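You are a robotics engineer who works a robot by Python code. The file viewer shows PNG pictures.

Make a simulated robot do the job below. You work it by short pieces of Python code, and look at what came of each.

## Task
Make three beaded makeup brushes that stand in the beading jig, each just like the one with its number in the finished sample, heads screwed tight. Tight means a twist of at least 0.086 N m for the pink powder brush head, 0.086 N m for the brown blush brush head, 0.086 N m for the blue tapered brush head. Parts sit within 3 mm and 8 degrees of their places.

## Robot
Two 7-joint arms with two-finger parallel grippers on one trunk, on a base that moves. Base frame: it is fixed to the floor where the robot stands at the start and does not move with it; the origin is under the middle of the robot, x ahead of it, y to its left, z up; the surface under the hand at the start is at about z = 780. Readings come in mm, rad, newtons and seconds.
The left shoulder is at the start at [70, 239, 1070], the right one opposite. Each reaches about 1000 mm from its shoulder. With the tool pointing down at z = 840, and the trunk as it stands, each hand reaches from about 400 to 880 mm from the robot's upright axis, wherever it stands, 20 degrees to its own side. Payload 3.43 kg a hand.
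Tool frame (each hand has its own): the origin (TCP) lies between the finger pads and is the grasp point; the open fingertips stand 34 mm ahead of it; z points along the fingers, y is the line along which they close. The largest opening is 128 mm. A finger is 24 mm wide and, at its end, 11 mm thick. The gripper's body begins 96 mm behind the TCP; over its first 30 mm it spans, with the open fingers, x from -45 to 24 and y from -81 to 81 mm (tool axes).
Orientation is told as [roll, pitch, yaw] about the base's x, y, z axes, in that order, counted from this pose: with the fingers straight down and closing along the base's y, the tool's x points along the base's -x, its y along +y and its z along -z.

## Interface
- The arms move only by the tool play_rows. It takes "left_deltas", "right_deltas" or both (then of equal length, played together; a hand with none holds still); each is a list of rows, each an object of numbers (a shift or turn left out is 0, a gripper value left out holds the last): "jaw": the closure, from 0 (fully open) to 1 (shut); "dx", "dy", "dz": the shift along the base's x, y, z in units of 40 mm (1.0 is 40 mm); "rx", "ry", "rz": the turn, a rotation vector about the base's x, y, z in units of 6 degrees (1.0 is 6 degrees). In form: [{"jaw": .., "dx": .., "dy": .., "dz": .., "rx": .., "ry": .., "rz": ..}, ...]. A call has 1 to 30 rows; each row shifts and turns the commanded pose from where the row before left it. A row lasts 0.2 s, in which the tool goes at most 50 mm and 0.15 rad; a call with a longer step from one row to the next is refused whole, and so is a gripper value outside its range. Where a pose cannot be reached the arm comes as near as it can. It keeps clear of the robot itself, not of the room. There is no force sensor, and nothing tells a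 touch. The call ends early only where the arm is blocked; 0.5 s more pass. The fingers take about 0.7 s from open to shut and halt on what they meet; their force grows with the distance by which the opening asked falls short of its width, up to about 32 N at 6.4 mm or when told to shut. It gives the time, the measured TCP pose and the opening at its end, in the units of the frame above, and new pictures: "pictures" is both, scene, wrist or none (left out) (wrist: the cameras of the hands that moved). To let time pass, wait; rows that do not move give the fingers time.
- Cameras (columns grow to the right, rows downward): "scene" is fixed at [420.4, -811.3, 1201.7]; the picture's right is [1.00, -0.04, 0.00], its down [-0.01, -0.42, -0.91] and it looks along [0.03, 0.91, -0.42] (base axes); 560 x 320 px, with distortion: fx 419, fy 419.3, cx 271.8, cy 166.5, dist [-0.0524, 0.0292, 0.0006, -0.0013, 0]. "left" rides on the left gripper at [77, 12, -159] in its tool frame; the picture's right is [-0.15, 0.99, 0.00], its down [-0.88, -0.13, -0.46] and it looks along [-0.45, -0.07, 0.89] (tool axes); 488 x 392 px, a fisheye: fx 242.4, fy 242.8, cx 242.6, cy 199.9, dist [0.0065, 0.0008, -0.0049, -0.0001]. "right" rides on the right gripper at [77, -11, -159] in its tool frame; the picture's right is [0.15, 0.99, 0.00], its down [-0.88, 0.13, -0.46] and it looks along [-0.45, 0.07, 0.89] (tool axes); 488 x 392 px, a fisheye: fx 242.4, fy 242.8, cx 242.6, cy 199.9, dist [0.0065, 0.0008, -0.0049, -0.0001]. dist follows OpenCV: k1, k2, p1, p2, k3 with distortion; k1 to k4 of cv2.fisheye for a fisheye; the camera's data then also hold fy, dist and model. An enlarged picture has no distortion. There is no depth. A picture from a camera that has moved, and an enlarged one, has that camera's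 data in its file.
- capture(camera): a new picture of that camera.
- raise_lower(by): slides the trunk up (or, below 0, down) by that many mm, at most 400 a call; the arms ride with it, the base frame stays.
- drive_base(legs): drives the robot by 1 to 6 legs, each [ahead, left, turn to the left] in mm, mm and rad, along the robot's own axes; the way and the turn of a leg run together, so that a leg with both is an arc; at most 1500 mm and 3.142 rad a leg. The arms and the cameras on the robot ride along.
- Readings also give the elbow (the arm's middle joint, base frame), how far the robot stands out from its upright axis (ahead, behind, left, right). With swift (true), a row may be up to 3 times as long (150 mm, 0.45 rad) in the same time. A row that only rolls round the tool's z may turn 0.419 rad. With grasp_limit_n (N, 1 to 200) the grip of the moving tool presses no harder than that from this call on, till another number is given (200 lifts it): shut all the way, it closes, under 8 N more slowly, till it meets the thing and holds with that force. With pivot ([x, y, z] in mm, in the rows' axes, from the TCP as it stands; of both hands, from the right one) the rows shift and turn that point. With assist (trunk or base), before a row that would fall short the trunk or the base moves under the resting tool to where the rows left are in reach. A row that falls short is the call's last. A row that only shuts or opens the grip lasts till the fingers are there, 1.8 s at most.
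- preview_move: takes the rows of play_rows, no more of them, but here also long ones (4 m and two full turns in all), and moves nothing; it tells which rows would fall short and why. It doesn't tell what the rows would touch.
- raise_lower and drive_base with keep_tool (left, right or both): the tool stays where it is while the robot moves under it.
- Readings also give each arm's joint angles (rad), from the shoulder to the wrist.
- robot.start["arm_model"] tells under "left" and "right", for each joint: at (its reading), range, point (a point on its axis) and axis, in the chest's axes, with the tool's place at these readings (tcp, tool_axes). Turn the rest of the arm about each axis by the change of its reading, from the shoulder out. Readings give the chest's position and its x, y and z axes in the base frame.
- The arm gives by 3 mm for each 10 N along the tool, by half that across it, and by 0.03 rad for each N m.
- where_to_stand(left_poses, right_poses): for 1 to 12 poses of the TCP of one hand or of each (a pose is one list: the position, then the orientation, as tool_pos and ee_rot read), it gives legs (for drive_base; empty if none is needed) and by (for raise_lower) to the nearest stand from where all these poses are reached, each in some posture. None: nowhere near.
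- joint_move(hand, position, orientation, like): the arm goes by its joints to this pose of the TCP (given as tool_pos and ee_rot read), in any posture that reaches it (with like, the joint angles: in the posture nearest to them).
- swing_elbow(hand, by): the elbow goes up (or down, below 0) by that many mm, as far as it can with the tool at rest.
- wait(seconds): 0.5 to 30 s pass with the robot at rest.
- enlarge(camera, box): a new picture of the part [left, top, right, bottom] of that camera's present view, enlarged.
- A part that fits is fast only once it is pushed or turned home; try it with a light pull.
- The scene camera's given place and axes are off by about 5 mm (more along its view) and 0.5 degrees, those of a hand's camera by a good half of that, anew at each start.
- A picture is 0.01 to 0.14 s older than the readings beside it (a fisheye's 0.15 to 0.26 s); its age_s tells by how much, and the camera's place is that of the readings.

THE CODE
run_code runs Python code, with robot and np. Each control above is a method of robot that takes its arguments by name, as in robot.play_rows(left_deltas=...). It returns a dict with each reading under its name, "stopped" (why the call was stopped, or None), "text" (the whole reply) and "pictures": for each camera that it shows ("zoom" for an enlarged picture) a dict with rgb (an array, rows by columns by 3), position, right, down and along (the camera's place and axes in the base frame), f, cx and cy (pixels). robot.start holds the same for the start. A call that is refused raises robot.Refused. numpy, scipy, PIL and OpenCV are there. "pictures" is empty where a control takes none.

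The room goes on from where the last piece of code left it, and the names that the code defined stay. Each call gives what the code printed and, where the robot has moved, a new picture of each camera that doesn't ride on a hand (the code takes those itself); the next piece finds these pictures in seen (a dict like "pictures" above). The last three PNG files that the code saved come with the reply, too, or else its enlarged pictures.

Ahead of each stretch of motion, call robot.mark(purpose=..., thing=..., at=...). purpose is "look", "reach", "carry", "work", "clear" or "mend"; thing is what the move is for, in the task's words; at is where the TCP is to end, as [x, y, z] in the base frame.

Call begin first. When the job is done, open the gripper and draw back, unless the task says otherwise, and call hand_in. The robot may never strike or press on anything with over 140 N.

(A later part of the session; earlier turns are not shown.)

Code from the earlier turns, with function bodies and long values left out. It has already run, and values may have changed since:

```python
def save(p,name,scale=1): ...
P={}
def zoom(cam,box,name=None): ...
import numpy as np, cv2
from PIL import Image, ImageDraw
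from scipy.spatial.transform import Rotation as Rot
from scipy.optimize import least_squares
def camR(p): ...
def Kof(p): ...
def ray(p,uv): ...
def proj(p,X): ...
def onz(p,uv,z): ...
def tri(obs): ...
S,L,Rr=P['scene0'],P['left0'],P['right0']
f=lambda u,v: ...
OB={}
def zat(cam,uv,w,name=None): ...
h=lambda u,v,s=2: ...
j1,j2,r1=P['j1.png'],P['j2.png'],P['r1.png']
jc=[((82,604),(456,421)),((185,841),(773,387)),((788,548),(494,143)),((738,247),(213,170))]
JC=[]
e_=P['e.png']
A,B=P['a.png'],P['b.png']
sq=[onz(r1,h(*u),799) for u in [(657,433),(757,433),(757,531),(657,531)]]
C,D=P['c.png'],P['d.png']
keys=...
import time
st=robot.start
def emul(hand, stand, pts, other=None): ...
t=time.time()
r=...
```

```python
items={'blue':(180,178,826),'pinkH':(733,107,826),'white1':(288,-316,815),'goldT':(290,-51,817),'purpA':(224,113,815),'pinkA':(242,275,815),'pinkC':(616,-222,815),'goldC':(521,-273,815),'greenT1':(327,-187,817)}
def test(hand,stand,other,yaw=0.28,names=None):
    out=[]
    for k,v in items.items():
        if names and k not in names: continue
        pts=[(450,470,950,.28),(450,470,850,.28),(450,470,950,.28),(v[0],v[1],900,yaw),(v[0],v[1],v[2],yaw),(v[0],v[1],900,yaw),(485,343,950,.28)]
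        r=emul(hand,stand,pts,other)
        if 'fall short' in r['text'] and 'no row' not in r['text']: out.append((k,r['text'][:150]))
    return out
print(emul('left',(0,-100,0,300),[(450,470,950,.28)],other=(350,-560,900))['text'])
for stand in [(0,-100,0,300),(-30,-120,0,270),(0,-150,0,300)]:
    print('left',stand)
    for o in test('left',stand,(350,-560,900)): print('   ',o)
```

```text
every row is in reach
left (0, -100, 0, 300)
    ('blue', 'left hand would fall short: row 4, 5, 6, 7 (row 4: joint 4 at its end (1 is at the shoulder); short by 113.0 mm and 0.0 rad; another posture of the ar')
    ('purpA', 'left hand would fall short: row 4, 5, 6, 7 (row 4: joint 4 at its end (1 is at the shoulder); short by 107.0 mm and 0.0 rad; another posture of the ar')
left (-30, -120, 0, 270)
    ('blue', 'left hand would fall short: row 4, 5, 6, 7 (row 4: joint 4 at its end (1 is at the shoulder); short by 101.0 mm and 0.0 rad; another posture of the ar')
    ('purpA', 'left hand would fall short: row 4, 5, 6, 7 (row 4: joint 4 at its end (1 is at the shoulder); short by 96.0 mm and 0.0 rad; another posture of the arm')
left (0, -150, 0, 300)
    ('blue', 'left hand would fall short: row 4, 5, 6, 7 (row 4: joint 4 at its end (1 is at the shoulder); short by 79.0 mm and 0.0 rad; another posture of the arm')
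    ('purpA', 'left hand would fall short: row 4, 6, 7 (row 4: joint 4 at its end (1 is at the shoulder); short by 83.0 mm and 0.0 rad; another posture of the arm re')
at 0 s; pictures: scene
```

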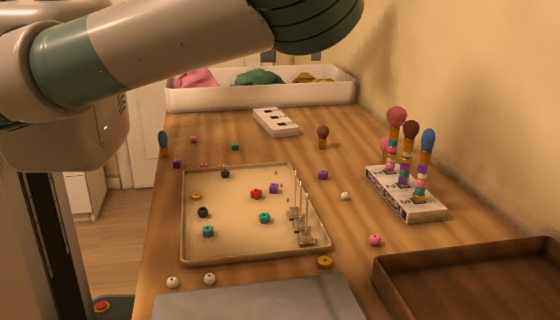

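```python
for stand in [(-30,170,0,300),(-30,130,0.15,300),(-50,150,0.15,270),(-20,100,0.26,300),(-40,100,0.15,250)]:
    print('right',stand)
    for o in test('right',stand,(400,600,900)): print('   ',o)
```

```text
right (-30, 170, 0, 300)
    ('blue', 'right hand would fall short: row 1, 2, 3 (row 1: joint 2 at its end (1 is at the shoulder); short by 9.0 mm and 0.0 rad; another posture of the arm re')
    ('pinkH', 'right hand would fall short: row 1, 2, 3, 5 (row 1: joint 2 at its end (1 is at the shoulder); short by 9.0 mm and 0.0 rad; another posture of the arm')
    ('white1', 'right hand would fall short: row 1, 2, 3 (row 1: joint 2 at its end (1 is at the shoulder); short by 9.0 mm and 0.0 rad; another posture of the arm re')
    ('goldT', 'right hand would fall short: row 1, 2, 3 (row 1: joint 2 at its end (1 is at the shoulder); short by 9.0 mm and 0.0 rad; another posture of the arm re')
    ('purpA', 'right hand would fall short: row 1, 2, 3 (row 1: joint 2 at its end (1 is at the shoulder); short by 9.0 mm and 0.0 rad; another posture of the arm re')
    ('pinkA', 'right hand would fall short: row 1, 2, 3 (row 1: joint 2 at its end (1 is at the shoulder); short by 9.0 mm and 0.0 rad; another posture of the arm re')
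    ('pinkC', 'right hand would fall short: row 1, 2, 3 (row 1: joint 2 at its end (1 is at the shoulder); short by 9.0 mm and 0.0 rad; another posture of the arm re')
    ('goldC', 'right hand would fall short: row 1, 2, 3 (row 1: joint 2 at its end (1 is at the shoulder); short by 9.0 mm and 0.0 rad; another posture of the arm re')
    ('greenT1', 'right hand would fall short: row 1, 2, 3 (row 1: joint 2 at its end (1 is at the shoulder); short by 9.0 mm and 0.0 rad; another posture of the arm re')
right (-30, 130, 0.15, 300)
    ('blue', "right hand would fall short: row 2 (row 2: the arm would meet the robot's body; short by 15.0 mm and 0.0 rad; another posture of the arm reaches the l")
    ('pinkH', "right hand would fall short: row 2 (row 2: the arm would meet the robot's body; short by 15.0 mm and 0.0 rad; another posture of the arm reaches the l")
    ('white1', "right hand would fall short: row 2 (row 2: the arm would meet the robot's body; short by 15.0 mm and 0.0 rad; another posture of the arm reaches the l")
    ('goldT', "right hand would fall short: row 2 (row 2: the arm would meet the robot's body; short by 15.0 mm and 0.0 rad; another posture of the arm reaches the l")
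    ('purpA', "right hand would fall short: row 2 (row 2: the arm would meet the robot's body; short by 15.0 mm and 0.0 rad; another posture of the arm reaches the l")
    ('pinkA', "right hand would fall short: row 2 (row 2: the arm would meet the robot's body; short by 15.0 mm and 0.0 rad; another posture of the arm reaches the l")
    ('pinkC', "right hand would fall short: row 2 (row 2: the arm would meet the robot's body; short by 15.0 mm and 0.0 rad; another posture of the arm reaches the l")
    ('goldC', "right hand would fall short: row 2 (row 2: the arm would meet the robot's body; short by 15.0 mm and 0.0 rad; another posture of the arm reaches the l")
    ('greenT1', "right hand would fall short: row 2 (row 2: the arm would meet the robot's body; short by 15.0 mm and 0.0 rad; another posture of the arm reaches the l")
right (-50, 150, 0.15, 270)
right (-20, 100, 0.26, 300)
    ('goldT', 'right hand would fall short: row 4, 6 (row 4: joint 4 at its end (1 is at the shoulder); short by 26.0 mm and 0.0 rad; another posture of the arm reac')
right (-40, 100, 0.15, 250)
    ('blue', 'right hand would fall short: row 1, 2, 3 (row 1: joint 2 at its end (1 is at the shoulder); short by 12.0 mm and 0.0 rad; another posture of the arm r')
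    ('pinkH', 'right hand would fall short: row 1, 2, 3 (row 1: joint 2 at its end (1 is at the shoulder); short by 12.0 mm and 0.0 rad; another posture of the arm r')
    ('white1', 'right hand would fall short: row 1, 2, 3 (row 1: joint 2 at its end (1 is at the shoulder); short by 12.0 mm and 0.0 rad; another posture of the arm r')
    ('goldT', 'right hand would fall short: row 1, 2, 3, 4, 6 (row 1: joint 2 at its end (1 is at the shoulder); short by 12.0 mm and 0.0 rad; another posture of the')
    ('purpA', 'right hand would fall short: row 1, 2, 3 (row 1: joint 2 at its end (1 is at the shoulder); short by 12.0 mm and 0.0 rad; another posture of the arm r')
    ('pinkA', 'right hand would fall short: row 1, 2, 3 (row 1: joint 2 at its end (1 is at the shoulder); short by 12.0 mm and 0.0 rad; another posture of the arm r')
    ('pinkC', 'right hand would fall short: row 1, 2, 3 (row 1: joint 2 at its end (1 is at the shoulder); short by 12.0 mm and 0.0 rad; another posture of the arm r')
    ('goldC', 'right hand would fall short: row 1, 2, 3 (row 1: joint 2 at its end (1 is at the shoulder); short by 12.0 mm and 0.0 rad; another posture of the arm r')
    ('greenT1', 'right hand would fall short: row 1, 2, 3 (row 1: joint 2 at its end (1 is at the shoulder); short by 12.0 mm and 0.0 rad; another posture of the arm r')
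at 0 s; pictures: scene
```

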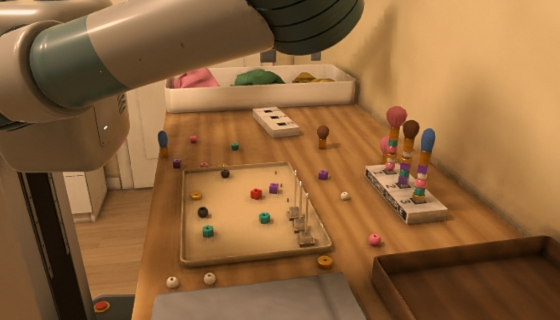

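```python
for stand in [(-57,200,0.15,270),(-65,200,0.15,250),(-80,200,0.22,250),(-60,230,0.15,270)]:
    print('right',stand)
    for o in test('right',stand,(500,450,800),names=['blue','pinkH','goldT','purpA','white1']): print('   ',o)
```

```text
right (-57, 200, 0.15, 270)
    ('purpA', 'right hand would fall short: row 4, 6 (row 4: joint 4 at its end (1 is at the shoulder); short by 13.0 mm and 0.0 rad; another posture of the arm reac')
right (-65, 200, 0.15, 250)
    ('blue', 'right hand would fall short: row 4, 6 (row 4: joint 4 at its end (1 is at the shoulder); short by 5.0 mm and 0.0 rad; another posture of the arm reach')
    ('purpA', 'right hand would fall short: row 4, 6 (row 4: joint 4 at its end (1 is at the shoulder); short by 24.0 mm and 0.0 rad; another posture of the arm reac')
right (-80, 200, 0.22, 250)
    ('blue', 'right hand would fall short: row 4, 6 (row 4: joint 4 at its end (1 is at the shoulder); short by 13.0 mm and 0.0 rad; another posture of the arm reac')
    ('purpA', 'right hand would fall short: row 4, 6 (row 4: joint 4 at its end (1 is at the shoulder); short by 33.0 mm and 0.0 rad; another posture of the arm reac')
right (-60, 230, 0.15, 270)
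    ('blue', 'right hand would fall short: row 4, 6 (row 4: joint 4 at its end (1 is at the shoulder); short by 18.0 mm and 0.0 rad; another posture of the arm reac')
    ('purpA', 'right hand would fall short: row 4, 6 (row 4: joint 4 at its end (1 is at the shoulder); short by 33.0 mm and 0.0 rad; another posture of the arm reac')
at 0 s; pictures: scene
```

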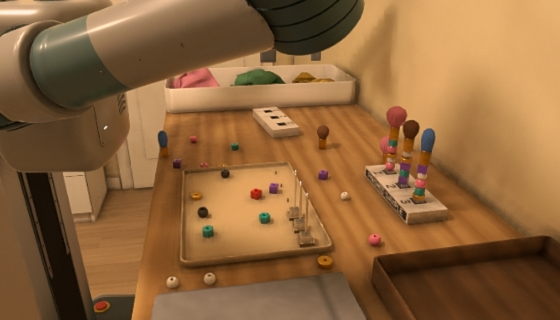

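```python
for stand in [(-90,150,0.26,280),(-100,160,0.26,270),(-100,130,0.3,270)]:
    print('right',stand)
    for o in test('right',stand,(560,400,800)): print('   ',o)
```

```text
right (-90, 150, 0.26, 280)
right (-100, 160, 0.26, 270)
    ('pinkH', 'right hand would fall short: row 5 (row 5: joint 7 at its end (1 is at the shoulder); short by 13.0 mm and 0.0 rad; another posture of the arm reaches')
right (-100, 130, 0.3, 270)
at 0 s; pictures: scene
```

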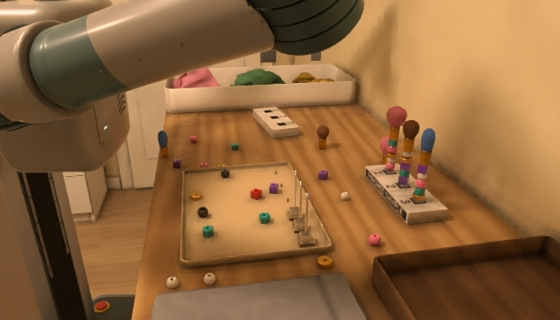

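```python
OB.update({'blue':np.array([180,178,800.]),'brown':np.array([588,214,800.]),'pinkH':np.array([733,107,800.]),'s1':np.array([487,344,800.]),'s2':np.array([469,407,800.]),'s3':np.array([451,469,800.]),'rod1':np.array([487.2,-132.1,840]),'rod2':np.array([493.2,-174,840]),'rod3':np.array([499.2,-216,840])})
Z0={}
for cam,base in (('right',Rr),('left',L),('scene',S)):
    for k,X in OB.items():
        uv=proj(base,X)
        if 5<uv[0]<base['rgb'].shape[1]-5 and 5<uv[1]<base['rgb'].shape[0]-5:
            Z0[cam,k]=zat(cam,uv,93 if cam=='scene' else 60)
def crop(p,X,half_mm=20,out=240):
    uv=proj(p,X); d=((np.array(X)-p['position'])@camR(p))[2]; s=out/(2*half_mm*p['f']/d)
    M=np.array([[s,0,(out-1)/2-s*uv[0]],[0,s,(out-1)/2-s*uv[1]]])
    q=dict(p); q['rgb']=cv2.warpAffine(p['rgb'],M,(out,out),flags=cv2.INTER_CUBIC)
    q['f']=p['f']*s; q['cx']=p['cx']*s+M[0,2]; q['cy']=p['cy']*s+M[1,2]; q.pop('fy',None)
    return q
def sheet(lst,name,cols=6):
    ims=[]
    for lab,im in lst:
        im=np.ascontiguousarray(im.copy()); cv2.putText(im,lab,(3,14),0,0.5,(255,255,255),1,cv2.LINE_AA); ims.append(im)
    while len(ims)%cols: ims.append(np.zeros_like(ims[0]))
    Image.fromarray(np.vstack([np.hstack(ims[i:i+cols]) for i in range(0,len(ims),cols)])).save(name)
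names=[k for k in OB if not k.startswith('rod')]
CR={(c,k):crop(Z0[c,k],OB[k],22) for c,k in Z0 if not k.startswith('rod')}
for c in ('right','scene','left'):
    sheet([(k,CR[c,k]['rgb']) for k in names if (c,k) in CR],'sh_'+c+'.png')
```

```text
at 0 s; pictures: sh_right.png, sh_scene.png, sh_left.png
```

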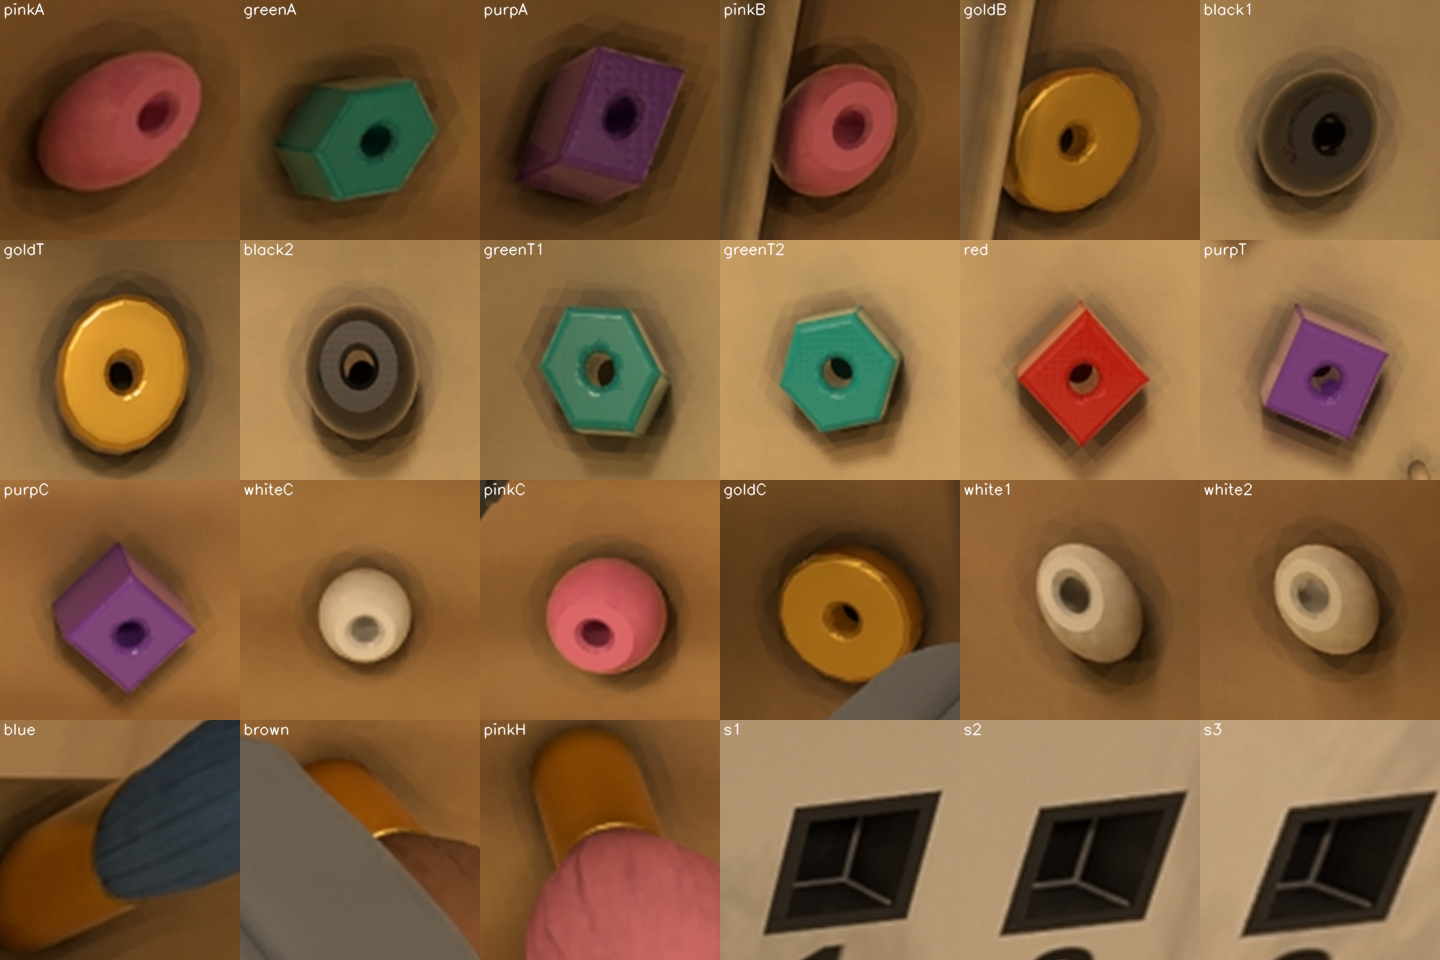

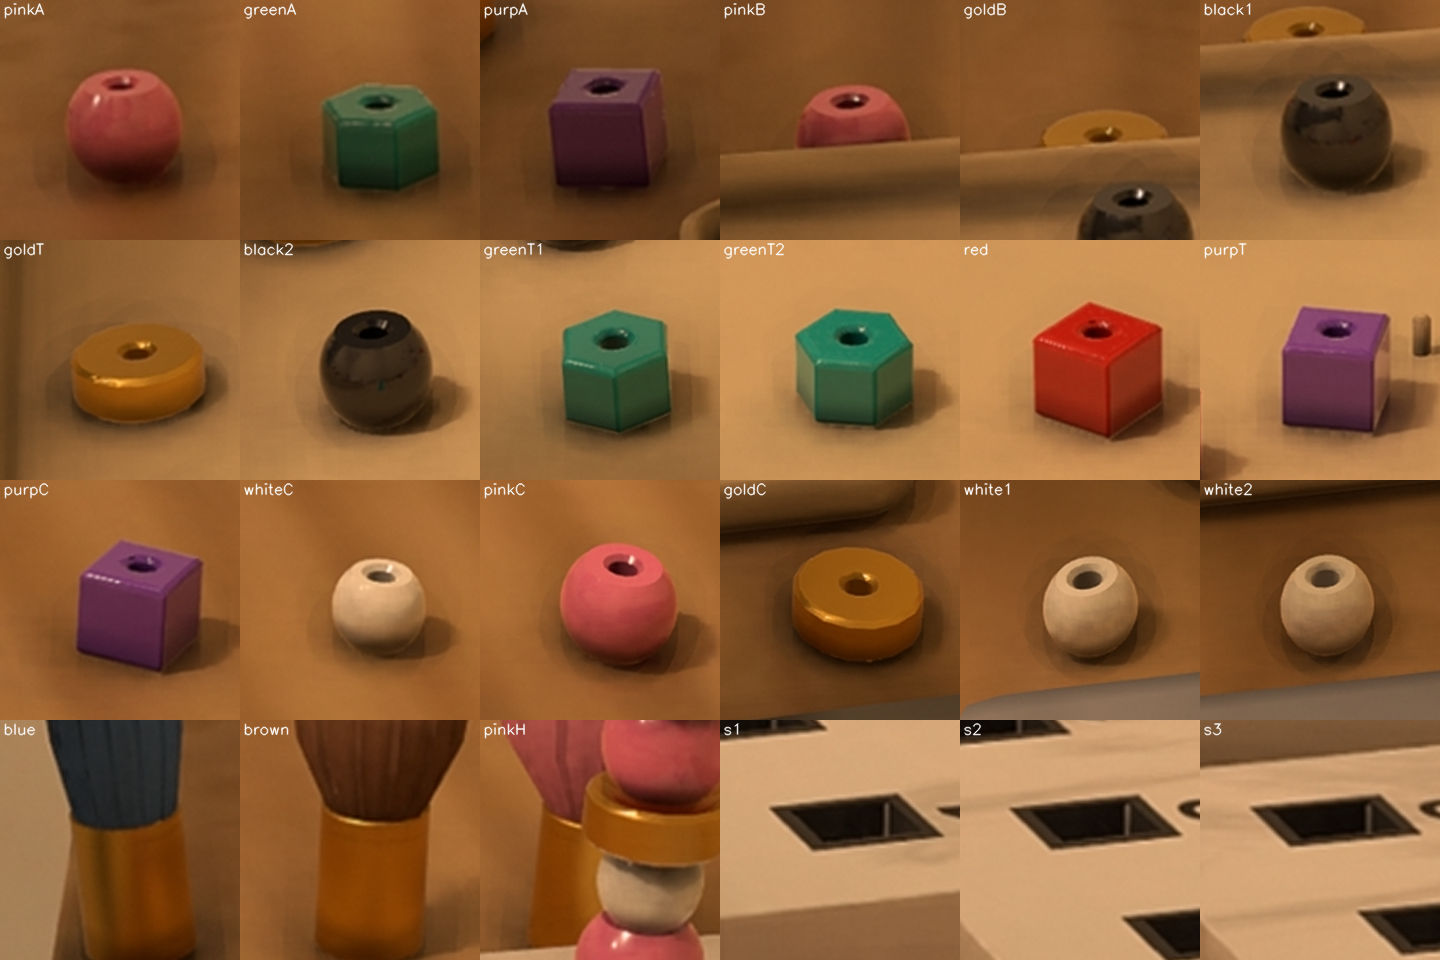

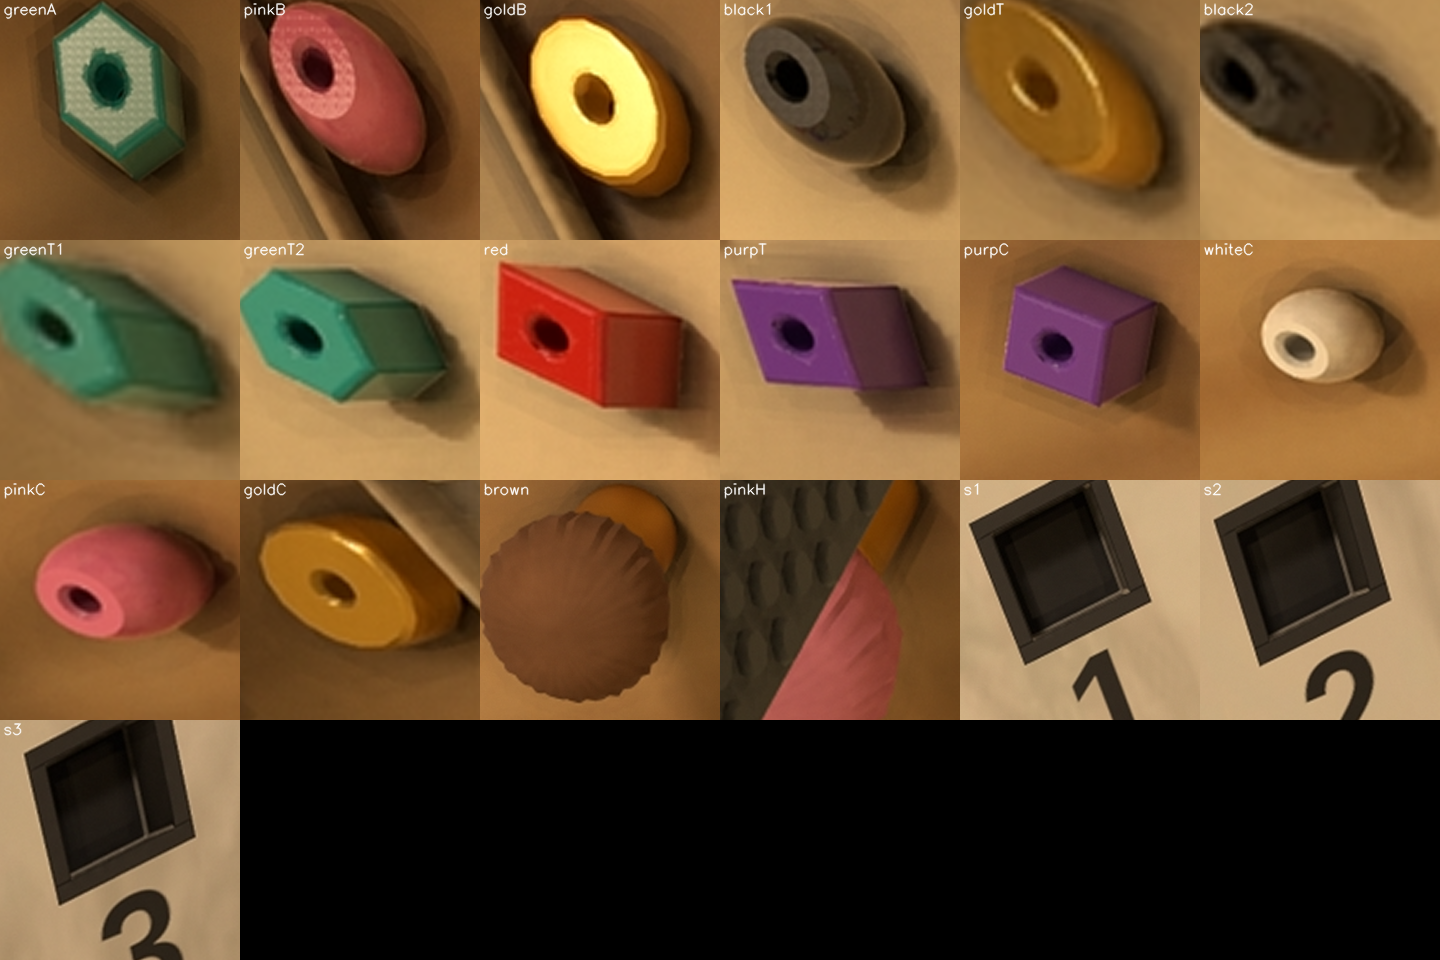

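```python
fa=zat('right',(160,180),70,'fa.png'); fb=zat('right',(322,195),70,'fb.png')
Image.fromarray(np.hstack([fa['rgb'],fb['rgb']])).resize((488*2*7//4,488*7//4),Image.LANCZOS).save('f.png')
def toolR(rpy): return Rot.from_euler('xyz',rpy).as_matrix()@np.diag([-1.,1,-1])
T0=np.array(st['right_tool_pos']);R0=toolR(st['right_ee_rot'])
for q in (fa,fb):
    print([ (x,y,proj(q,T0+R0@[x,y,34])*1.75) for x in(-12,12) for y in (-64,64)])
print(R0.T@(Rr['position']-T0), R0.T@camR(Rr))
```

```text
[(-12, -64, array([560.95, 441.28])), (-12, 64, array([2069.68,  644.14])), (12, -64, array([562.55, 158.59])), (12, 64, array([2150.45,  384.22]))]
[(-12, -64, array([-1294.14,   263.12])), (-12, 64, array([248.9 , 470.58])), (12, -64, array([-1292.5,   -26. ])), (12, 64, array([331.5 , 204.76]))]
[  76.06  -11.28 -159.59] [[ 0.15 -0.88 -0.45]
 [ 0.99  0.13  0.07]
 [-0.   -0.46  0.89]]
at 0 s; pictures: fa.png, fb.png, f.png
```

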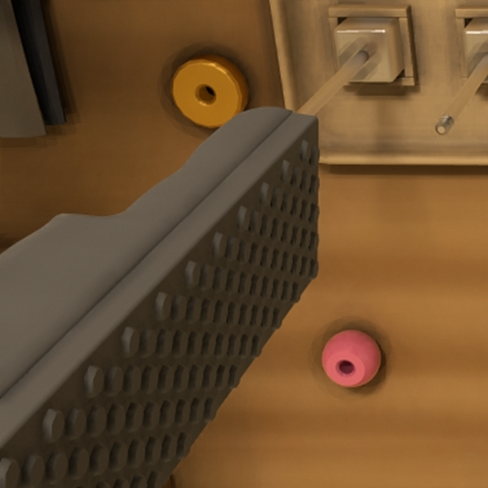

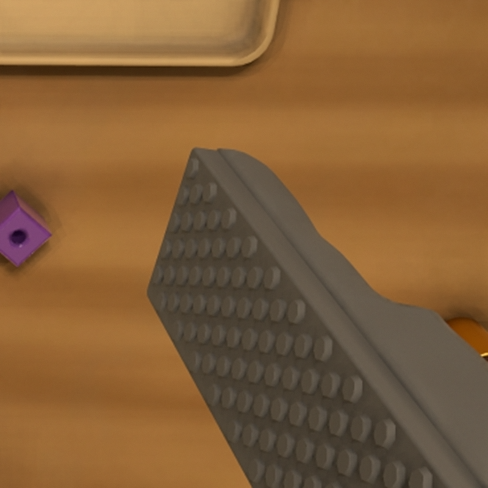

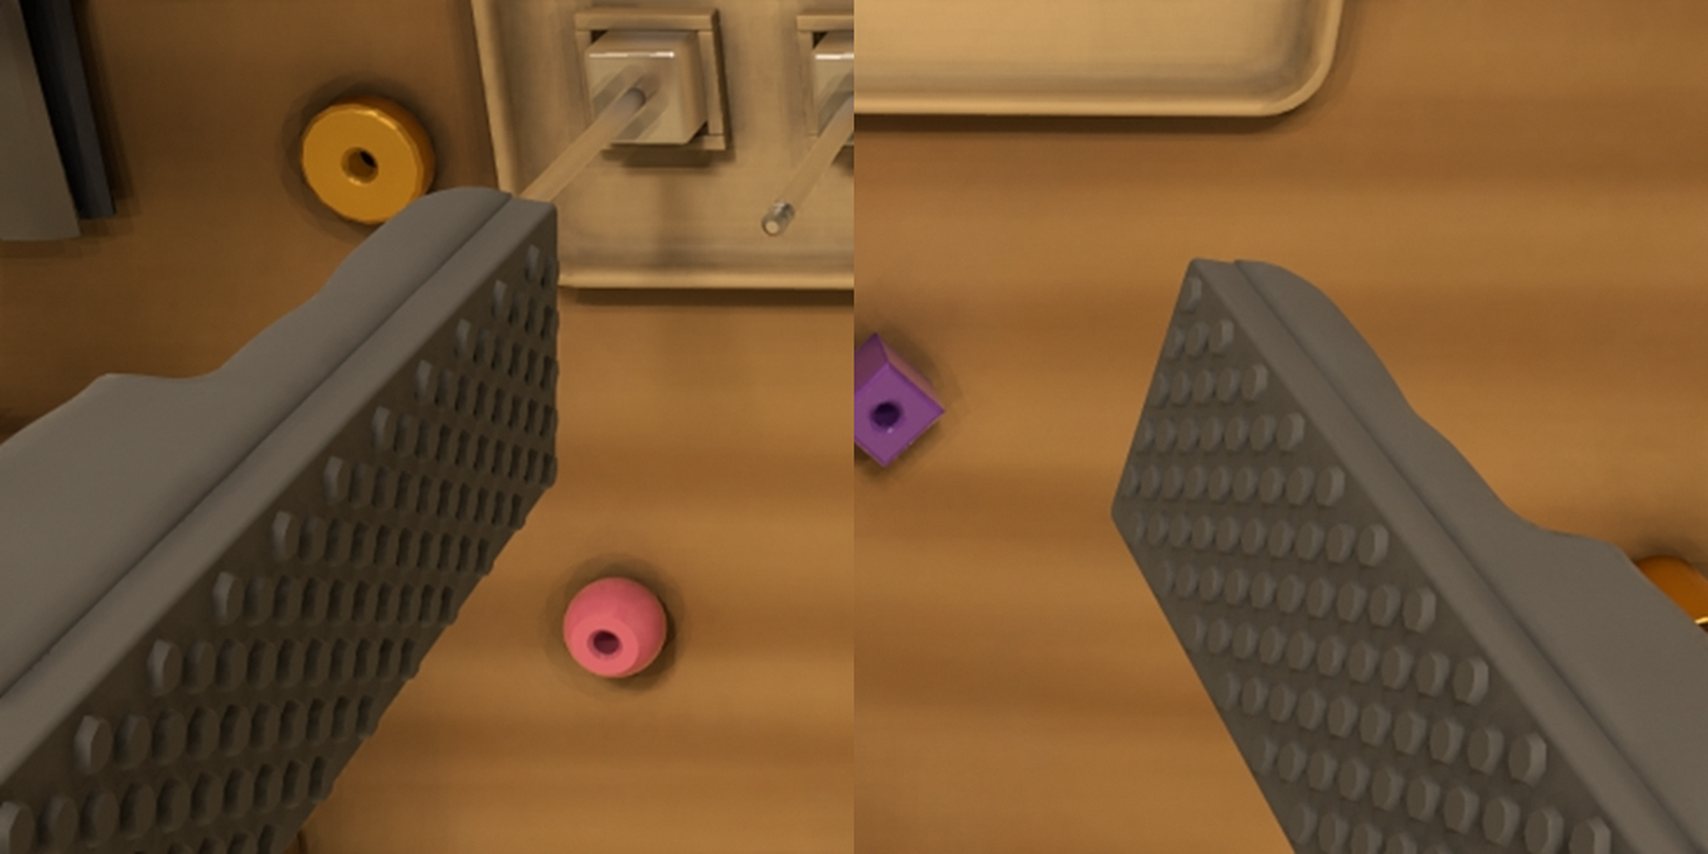

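```python
lib2=r'''
def toolR(rpy): return Rot.from_euler('xyz',rpy).as_matrix()@np.diag([-1.,1,-1])
def adj(p,d):
    q=dict(p); R=camR(p); q['position']=np.array(p['position'],float)+R@d[:3]
    R2=R@Rot.from_rotvec(np.array(d[3:])/1000).as_matrix(); q['right'],q['down'],q['along']=R2.T; return q
'''
open('lib.py','a').write(lib2); exec(lib2)
picks={'right':dict(pinkA=(159,114),greenA=(376,141),purpA=(621,117),pinkB=(851,129),goldB=(1078,141),black1=(1330,133),goldT=(123,376),black2=(359,367),greenT1=(600,370),greenT2=(837,371),red=(1084,378),purpT=(1326,380),purpC=(130,635),whiteC=(364,628),pinkC=(596,633),goldC=(842,618),white1=(1074,594),white2=(1312,595)),
'scene':dict(pinkA=(120,82),greenA=(378,102),purpA=(606,86),pinkB=(849,101),goldB=(1101,134),black1=(1334,89),goldT=(137,350),black2=(372,329),greenT1=(614,338),greenT2=(852,336),red=(1096,329),purpT=(1335,328),purpC=(141,564),whiteC=(380,573),pinkC=(622,565),goldC=(858,584),white1=(1085,577),white2=(1324,574)),
'left':dict(greenA=(107,78),pinkB=(316,67),goldB=(594,98),black1=(789,77),goldT=(1036,82),black2=(1238,78),greenT1=(50,325),greenT2=(300,333),red=(547,334),purpT=(792,335),purpC=(1054,346),whiteC=(1298,346),pinkC=(81,599),goldC=(330,587))}
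OBS0=[]  # (cam, pic, landmark, uv)
for c in picks:
    for k,uv in picks[c].items(): OBS0.append((c,CR[c,k],k,(uv[0]%240,uv[1]%240)))
sg=[(-1,-1),(1,-1),(1,1),(-1,1)] # (a,b)
sc={'right':{1:[(797,807),(942,791),(909,917),(764,935)],2:[(1040,808),(1188,791),(1145,918),(1000,936)],3:[(1289,809),(1437,791),(1387,919),(1241,938)]},
'scene':{1:[(814,851),(770,807),(898,794),(944,836)],2:[(1051,851),(1009,809),(1140,796),(1184,835)],3:[(1289,847),(1250,807),(1382,795),(1421,833)]}}
for c in sc:
    for s in sc[c]:
        for g_,uv in zip(sg,sc[c][s]): OBS0.append((c,CR[c,'s%d'%s],('sock',s)+g_,(uv[0]%240,uv[1]%240)))
for s,l in {1:[(195,650),(265,614),(294,692),(224,727)],2:[(382,551),(458,514),(483,597),(407,634)],3:[(584,448),(666,405),(684,497),(604,536)]}.items():
    for g_,uv in zip(sg,l): OBS0.append(('left',j1,('sock',s)+g_,h(*uv)))
for (a_,b_),g_ in zip(jc,[(-1,-1),(-1,1),(1,1),(1,-1)]):
    OBS0.append(('left',j1,('jig',0)+g_,h(*a_))); OBS0.append(('scene',j2,('jig',0)+g_,h(*b_)))
OBS0+=[('scene',A,'tip1',h(379,17,1.5)),('right',r1,'tip1',h(655,618)),('scene',A,'tip2',h(429,109,1.5)),('right',r1,'tip2',h(371,617)),
('scene',A,'foot1',h(371,359,1.5)),('right',r1,'foot1',h(707,483)),('scene',B,'foot2',h(419,644-477,1.5)),('right',r1,'foot2',h(462,482)),('scene',B,'foot3',h(471,763-477,1.5)),('right',r1,'foot3',h(219,481))]
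FING=[(fa,(12,-64),h(556,203,1.75)),(fa,(-12,-64),h(555,483,1.75)),(fb,(12,64),h(340,258,1.75)),(fb,(-12,64),h(257,514,1.75))]
LM=sorted({o[2] for o in OBS0 if isinstance(o[2],str)})
def jigpt(J,key):
    kind,s,a,b=key; cx,cy,cz,th,pitch,hw,ja,jb,ob=J
    ea=np.array([-np.sin(th),np.cos(th),0]); eb=np.array([np.cos(th),np.sin(th),0]); c=np.array([cx,cy,cz])
    return c+ea*((s-2)*pitch+a*hw)+eb*b*hw if kind=='sock' else c+ea*a*ja+eb*(b*jb+ob)
X0={k:tri([(o[1],o[3]) for o in OBS0 if o[2]==k])[0] for k in LM}
def unpack(x): return {'scene':x[0:6],'right':x[6:12],'left':x[12:18]},x[18:27],dict(zip(LM,x[27:].reshape(-1,3)))
def perp(p,uv,X):
    o,d=ray(p,uv); v=X-o; e=v-d*(v@d); return camR(p).T@e
def res(x):
    D,J,X=unpack(x); r=[]
    for c,p,k,uv in OBS0:
        r+=list(perp(adj(p,D[c]),uv,X[k] if isinstance(k,str) else jigpt(J,k))/0.25)
    for p,xy,uv in FING: r+=list(perp(adj(p,D['right']),uv,T0+R0@[xy[0],xy[1],34])/0.7)
    r+=list(D['scene']/[5,5,8,9,9,9])+list(D['right']/[3,3,3,5,5,5])+list(D['left']/[3,3,3,5,5,5])
    for a,b in [('pinkA','pinkB'),('pinkA','pinkC'),('purpA','purpC'),('white1','whiteC'),('white2','whiteC'),('goldB','goldC'),('greenT1','greenT2'),('foot1','foot3')]: r.append((X[a][2]-X[b][2])/0.1)
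    return np.array(r)
x0=np.r_[np.zeros(18),[468,406,800,0.28,65,12.6,104,40,0],np.array([X0[k] for k in LM]).ravel()]
sol=least_squares(res,x0); Dc,J,X=unpack(sol.x)
print(Dc,J,np.sqrt(np.mean(sol.fun**2))); 
for k in LM: print(k,X[k])
```

```text
{'scene': array([-2.76,  1.52,  1.89,  0.45, -2.48, -0.57]), 'right': array([-0.15, -2.92,  1.63,  4.01,  0.81, -3.76]), 'left': array([-1.64,  1.37,  0.05, -5.17,  3.55,  4.54])} [465.84 403.75 803.09   0.28  65.02  12.53 104.77  39.71   0.01] 0.49765469386793787
black1 [340.54  43.67 798.18]
black2 [ 309.56 -124.2   797.95]
foot1 [ 482.72 -132.65  799.83]
foot2 [ 488.89 -174.45  800.11]
foot3 [ 494.95 -216.    799.84]
goldB [330.86  96.85 786.41]
goldC [ 519.82 -271.82  786.4 ]
goldT [288.02 -51.78 790.17]
greenA [353.3  218.13 791.24]
greenT1 [ 325.71 -186.54  795.15]
greenT2 [ 425.44 -145.99  795.13]
pinkA [237.36 272.43 794.09]
pinkB [288.74  88.76 794.08]
pinkC [ 613.33 -220.43  794.09]
purpA [220.91 110.89 794.3 ]
purpC [561.67  36.58 794.3 ]
purpT [447.39 -31.71 798.46]
red [410.36 -55.23 798.21]
tip1 [ 482.52 -132.57  878.29]
tip2 [ 488.55 -173.89  878.51]
white1 [ 285.79 -315.83  791.05]
white2 [ 340.41 -308.75  791.07]
whiteC [591.93 -60.94 791.06]
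at 0 s; pictures: none, as the robot has not moved
```

```python
robot.mark(purpose='reach',thing='first handle rod (take a stand that reaches all parts and the beading jig)',at=[483,-133,950])
r=robot.raise_lower(by=280,keep_tool='both'); print(r['text'])
if not r['stopped']:
    r=robot.drive_base(legs=[[-69,157,0.26]],keep_tool='right'); print(r['text'])
```

```text
time: 4.8
left_tool_pos: [560.5, 308.5, 1040.6]
left_ee_rot: [-0.001, 0.002, 0.001]
left_opening: 127.9
left_joint angles: [1.283, 0.939, -1.379, 1.923, 1.398, -1.59, 0.967]
left_elbow: [340.5, 567.9, 1277.7]
right_tool_pos: [432.2, -88.7, 1111.6]
right_ee_rot: [-0.003, 0.003, 0.0]
right_opening: 127.9
right_joint angles: [1.365, 0.504, -1.339, 2.278, -1.625, 1.789, -1.395]
right_elbow: [452.6, -419.5, 1277.6]
trunk travel left (down, up): [-830.0, 110.0]
robot x, y, heading: [-1.2, 2.6, -0.001]
stands out: [616.0, 299.0, 645.0, 491.0]
chest position: [5.0, -0.1, 1351.1]
chest axes: [[1.0, 0.0, -0.0039], [0.0, 1.0, -0.0008], [0.0039, 0.0008, 1.0]]
time: 8.8
left_tool_pos: [375.5, 587.3, 1042.5]
left_ee_rot: [-0.002, 0.001, 0.259]
left_opening: 127.9
left_joint angles: [1.285, 0.937, -1.377, 1.922, 1.398, -1.59, 0.965]
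left_elbow: [96.5, 779.0, 1281.6]
right_tool_pos: [433.4, -89.3, 1112.8]
right_ee_rot: [0.001, 0.004, -0.004]
right_opening: 127.9
right_joint angles: [1.26, 1.222, -1.199, 2.274, -1.6, 1.696, -1.848]
right_elbow: [304.9, -402.5, 1307.8]
trunk travel left (down, up): [-831.0, 109.0]
robot x, y, heading: [-85.7, 147.9, 0.254]
stands out: [615.0, 299.0, 644.0, 709.0]
chest position: [-84.8, 148.0, 1350.9]
chest axes: [[0.9666, 0.2561, -0.0029], [-0.2561, 0.9666, -0.0001], [0.0028, 0.0008, 1.0]]
at 9 s; pictures: scene
```

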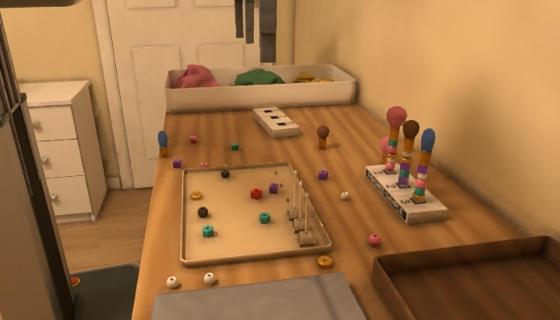

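```python
lib3=r'''
def ortho(p,c,half=15,res=10,yaw=0.):
    # view of the horizontal plane through c: up=+x(yawed), left=+y
    n=int(2*half*res); g=(np.arange(n)-(n-1)/2)/res
    U,V=np.meshgrid(g,g); ex=np.array([np.cos(yaw),np.sin(yaw),0]); ey=np.array([-np.sin(yaw),np.cos(yaw),0])
    W=np.array(c,float)+(-V.reshape(-1,1))*ex+(-U.reshape(-1,1))*ey
    uv=proj(p,W).astype(np.float32)
    return cv2.remap(p['rgb'],uv[:,0].reshape(n,n),uv[:,1].reshape(n,n),cv2.INTER_CUBIC)
def grid(im,res=10,step=5):
    im=np.ascontiguousarray(im.copy()); n=im.shape[0]; c=(n-1)/2
    for k in range(-int(c/res/step),int(c/res/step)+1):
        for j in range(-int(c/res/step),int(c/res/step)+1):
            cv2.circle(im,(int(round((c+k*step*res)*8)),int(round((c+j*step*res)*8))),10,(0,255,255) if (k or j) else (255,255,255),-1,cv2.LINE_AA,3)
    return im
'''
open('lib.py','a').write(lib3); exec(lib3)
last=r
def look(cam,Xw,mm=60,d=None):
    base=robot.capture(camera=cam)['pictures'][cam] if d is None else d
    b=adj(base,Dc[cam]); uv=proj(b,Xw); dist=np.linalg.norm(np.array(Xw)-b['position'])
    w=max(mm*base['f']/dist, 93 if cam=='scene' else 50)
    return zat(cam,uv,w)
b1=robot.capture(camera='right')['pictures']['right']
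Z1={k:look('right',X[k],40,b1) for k in ['pinkB','goldT','greenT2','purpT','whiteC','pinkC','white2','greenA','purpC','red','greenT1','black2']}
sheet([(k,grid(ortho(adj(Z1[k],Dc['right']),X[k],14,10))) for k in Z1],'o.png')
print(b1['position'])
```

```text
[ 356.7 -100.8 1272.4]
at 9 s; pictures: o.png
```

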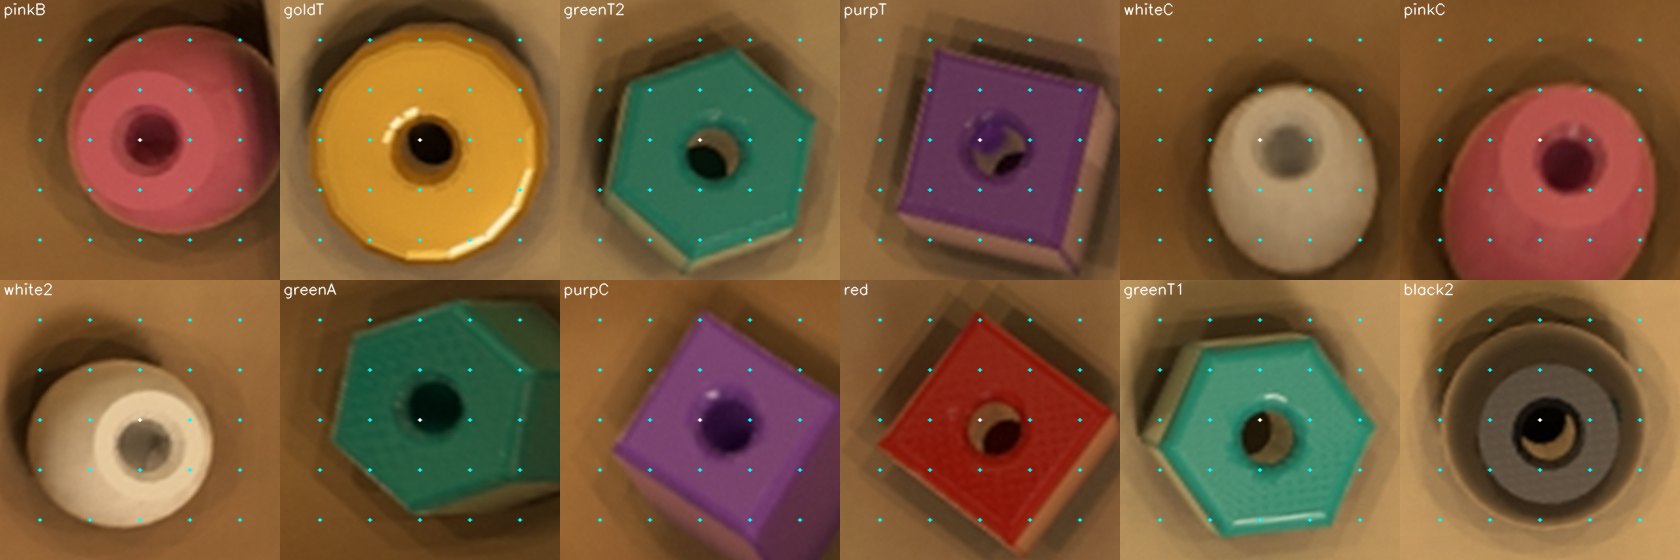

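```python
lib4=r'''
def jaw_of(w): return float(np.clip(1-w/128.,0,1))
def smooth_path(pts,rad=25):
    pts=[np.array(p,float) for p in pts]; out=[pts[0]]
    for i in range(1,len(pts)-1):
        a,b,c=pts[i-1],pts[i],pts[i+1]; la,lc=np.linalg.norm(b-a),np.linalg.norm(c-b)
        rr=rad[i-1] if hasattr(rad,'__len__') else rad
        ra,rc=min(rr,la*(.5 if i>1 else .95)),min(rr,lc*(.5 if i<len(pts)-2 else .95))
        p0=b+(a-b)*ra/max(la,1e-9); p2=b+(c-b)*rc/max(lc,1e-9)
        for t in np.linspace(0,1,14): out.append((1-t)**2*p0+2*t*(1-t)*b+t*t*p2)
    out.append(pts[-1]); return np.array(out)
def plan(pts,dyaw=0.,open_from=None,open_to=None,vmax=48.,acc=20.,rad=25,yawspan=(0,1),jawspan=(0,1),tilt=(0,0),nmin=1,vend=None):
    Q=smooth_path(pts,rad); s=np.r_[0,np.cumsum(np.linalg.norm(np.diff(Q,axis=0),axis=1))]; Lg=s[-1]
    n=max(nmin,int(np.ceil(abs(dyaw)/0.135/(yawspan[1]-yawspan[0]))))
    while True:
        k=np.arange(n); v=np.minimum(np.minimum((k+.6)*acc,(n-k-.6)*acc),vmax)
        if v.sum()>=Lg: break
        n+=1
    sk=np.r_[0,np.cumsum(v*Lg/v.sum())]
    W=np.array([np.interp(sk,s,Q[:,i]) for i in range(3)]).T
    u=np.arange(n+1)/n; rows=[]
    fy=np.clip((u-yawspan[0])/(yawspan[1]-yawspan[0]),0,1)
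    fs=sk/max(Lg,1e-9); fj=np.clip((fs-jawspan[0])/(jawspan[1]-jawspan[0]),0,1)
    for i in range(n):
        d=(W[i+1]-W[i])/40
        row=dict(dx=float(d[0]),dy=float(d[1]),dz=float(d[2]),rz=float(np.degrees(dyaw*(fy[i+1]-fy[i]))/6))
        if tilt[0] or tilt[1]: row['rx']=float(np.degrees(tilt[0]/n)/6); row['ry']=float(np.degrees(tilt[1]/n)/6)
        if open_to is not None and fj[i+1]>0: row['jaw']=jaw_of(open_from+(open_to-open_from)*fj[i+1])
        rows.append(row)
    return rows
'''
open('lib.py','a').write(lib4); exec(lib4)
class Cm: pass
cm=Cm(); cm.p=np.array([433.0,-89.0,1112.6]); cm.yaw=-0.002; cm.open=128.
LOG=[]
def play(rows,left=None,check=True,**kw):
    global last
    for i in range(0,len(rows),30):
        part=rows[i:i+30]; a={'right_deltas':part}
        if left is not None: a['left_deltas']=left[i:i+30]
        if check:
            pv=robot.preview_move(**a)
            if 'every row is in reach' not in pv['text']: raise RuntimeError(pv['text'])
        last=robot.play_rows(**a,**kw)
        for q in part:
            cm.p=cm.p+40*np.array([q.get('dx',0),q.get('dy',0),q.get('dz',0)]); cm.yaw+=np.radians(6*q.get('rz',0))
            if 'jaw' in q: cm.open=128*(1-q['jaw'])
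        LOG.append((cm.p.copy(),cm.yaw,last['right_tool_pos'],last['right_ee_rot'],last['right_joint angles'],last['right_opening']))
        if last['stopped']: print('STOPPED',last['text']); raise RuntimeError('stopped')
    print('t',last['time'],'cmd',cm.p,'%.3f'%cm.yaw,'read-cmd',np.array(last['right_tool_pos'])-cm.p,last['right_ee_rot'],'open',last['right_opening'],'q',last['right_joint angles'],'chest z',last['chest position'][2])
    return last
def go(pts,yaw=None,opening=None,left=None,kw={},**k):
    rows=plan([cm.p]+list(pts),0 if yaw is None else yaw-cm.yaw,cm.open,opening,**k)
    return play(rows,**kw)
print('%.4f'%J[3])
tgt=[482.6,-132.6,930]
rows=plan([cm.p,[482.6,-132.6,990],tgt],0.146-cm.yaw,128,26,rad=50,jawspan=(0,.8),nmin=7)
lrows=plan([[375.5,587.3,1042.5],[400,720,1042]],nmin=len(rows))
print(len(rows),len(lrows))
robot.mark(purpose='reach',thing='first handle rod',at=[482.6,-132.6,859])
play(rows,left=lrows); print(last['text'])
b=robot.capture(camera='right')['pictures']['right']; save(b,'r.png',2)
z=look('right',[482.6,-132.6,850],70,b); save(z,'z.png',2)
```

```text
0.2806
7 7
t 11.6 cmd [ 482.6 -132.6  930. ] 0.146 read-cmd [ 0.2 -0.9  1.4] [0.0, 0.005, 0.144] open 25.7 q [0.958, 1.201, -1.326, 1.984, -1.904, 1.358, -2.234] chest z 1350.8
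time: 11.6
left_tool_pos: [399.4, 719.4, 1042.4]
left_ee_rot: [-0.001, 0.001, 0.259]
left_opening: 127.9
left_joint angles: [1.283, 1.016, -1.337, 1.613, 1.421, -1.564, 0.579]
left_elbow: [65.3, 796.3, 1286.9]
right_tool_pos: [482.8, -133.5, 931.4]
right_ee_rot: [0.0, 0.005, 0.144]
right_opening: 25.7
right_joint angles: [0.958, 1.201, -1.326, 1.984, -1.904, 1.358, -2.234]
right_elbow: [291.9, -400.3, 1253.8]
left joints allow a turn about the tool's z of: [3.491, -2.443]
right joints allow a turn about the tool's z of: [5.236, -0.698]
trunk travel left (down, up): [-831.0, 109.0]
robot x, y, heading: [-85.6, 147.8, 0.254]
stands out: [672.0, 299.0, 665.0, 705.0]
chest position: [-83.5, 148.0, 1350.8]
chest axes: [[0.9667, 0.256, -0.0034], [-0.256, 0.9667, 0.0001], [0.0033, 0.0008, 1.0]]
at 12 s; pictures: scene, r.png, z.png
```

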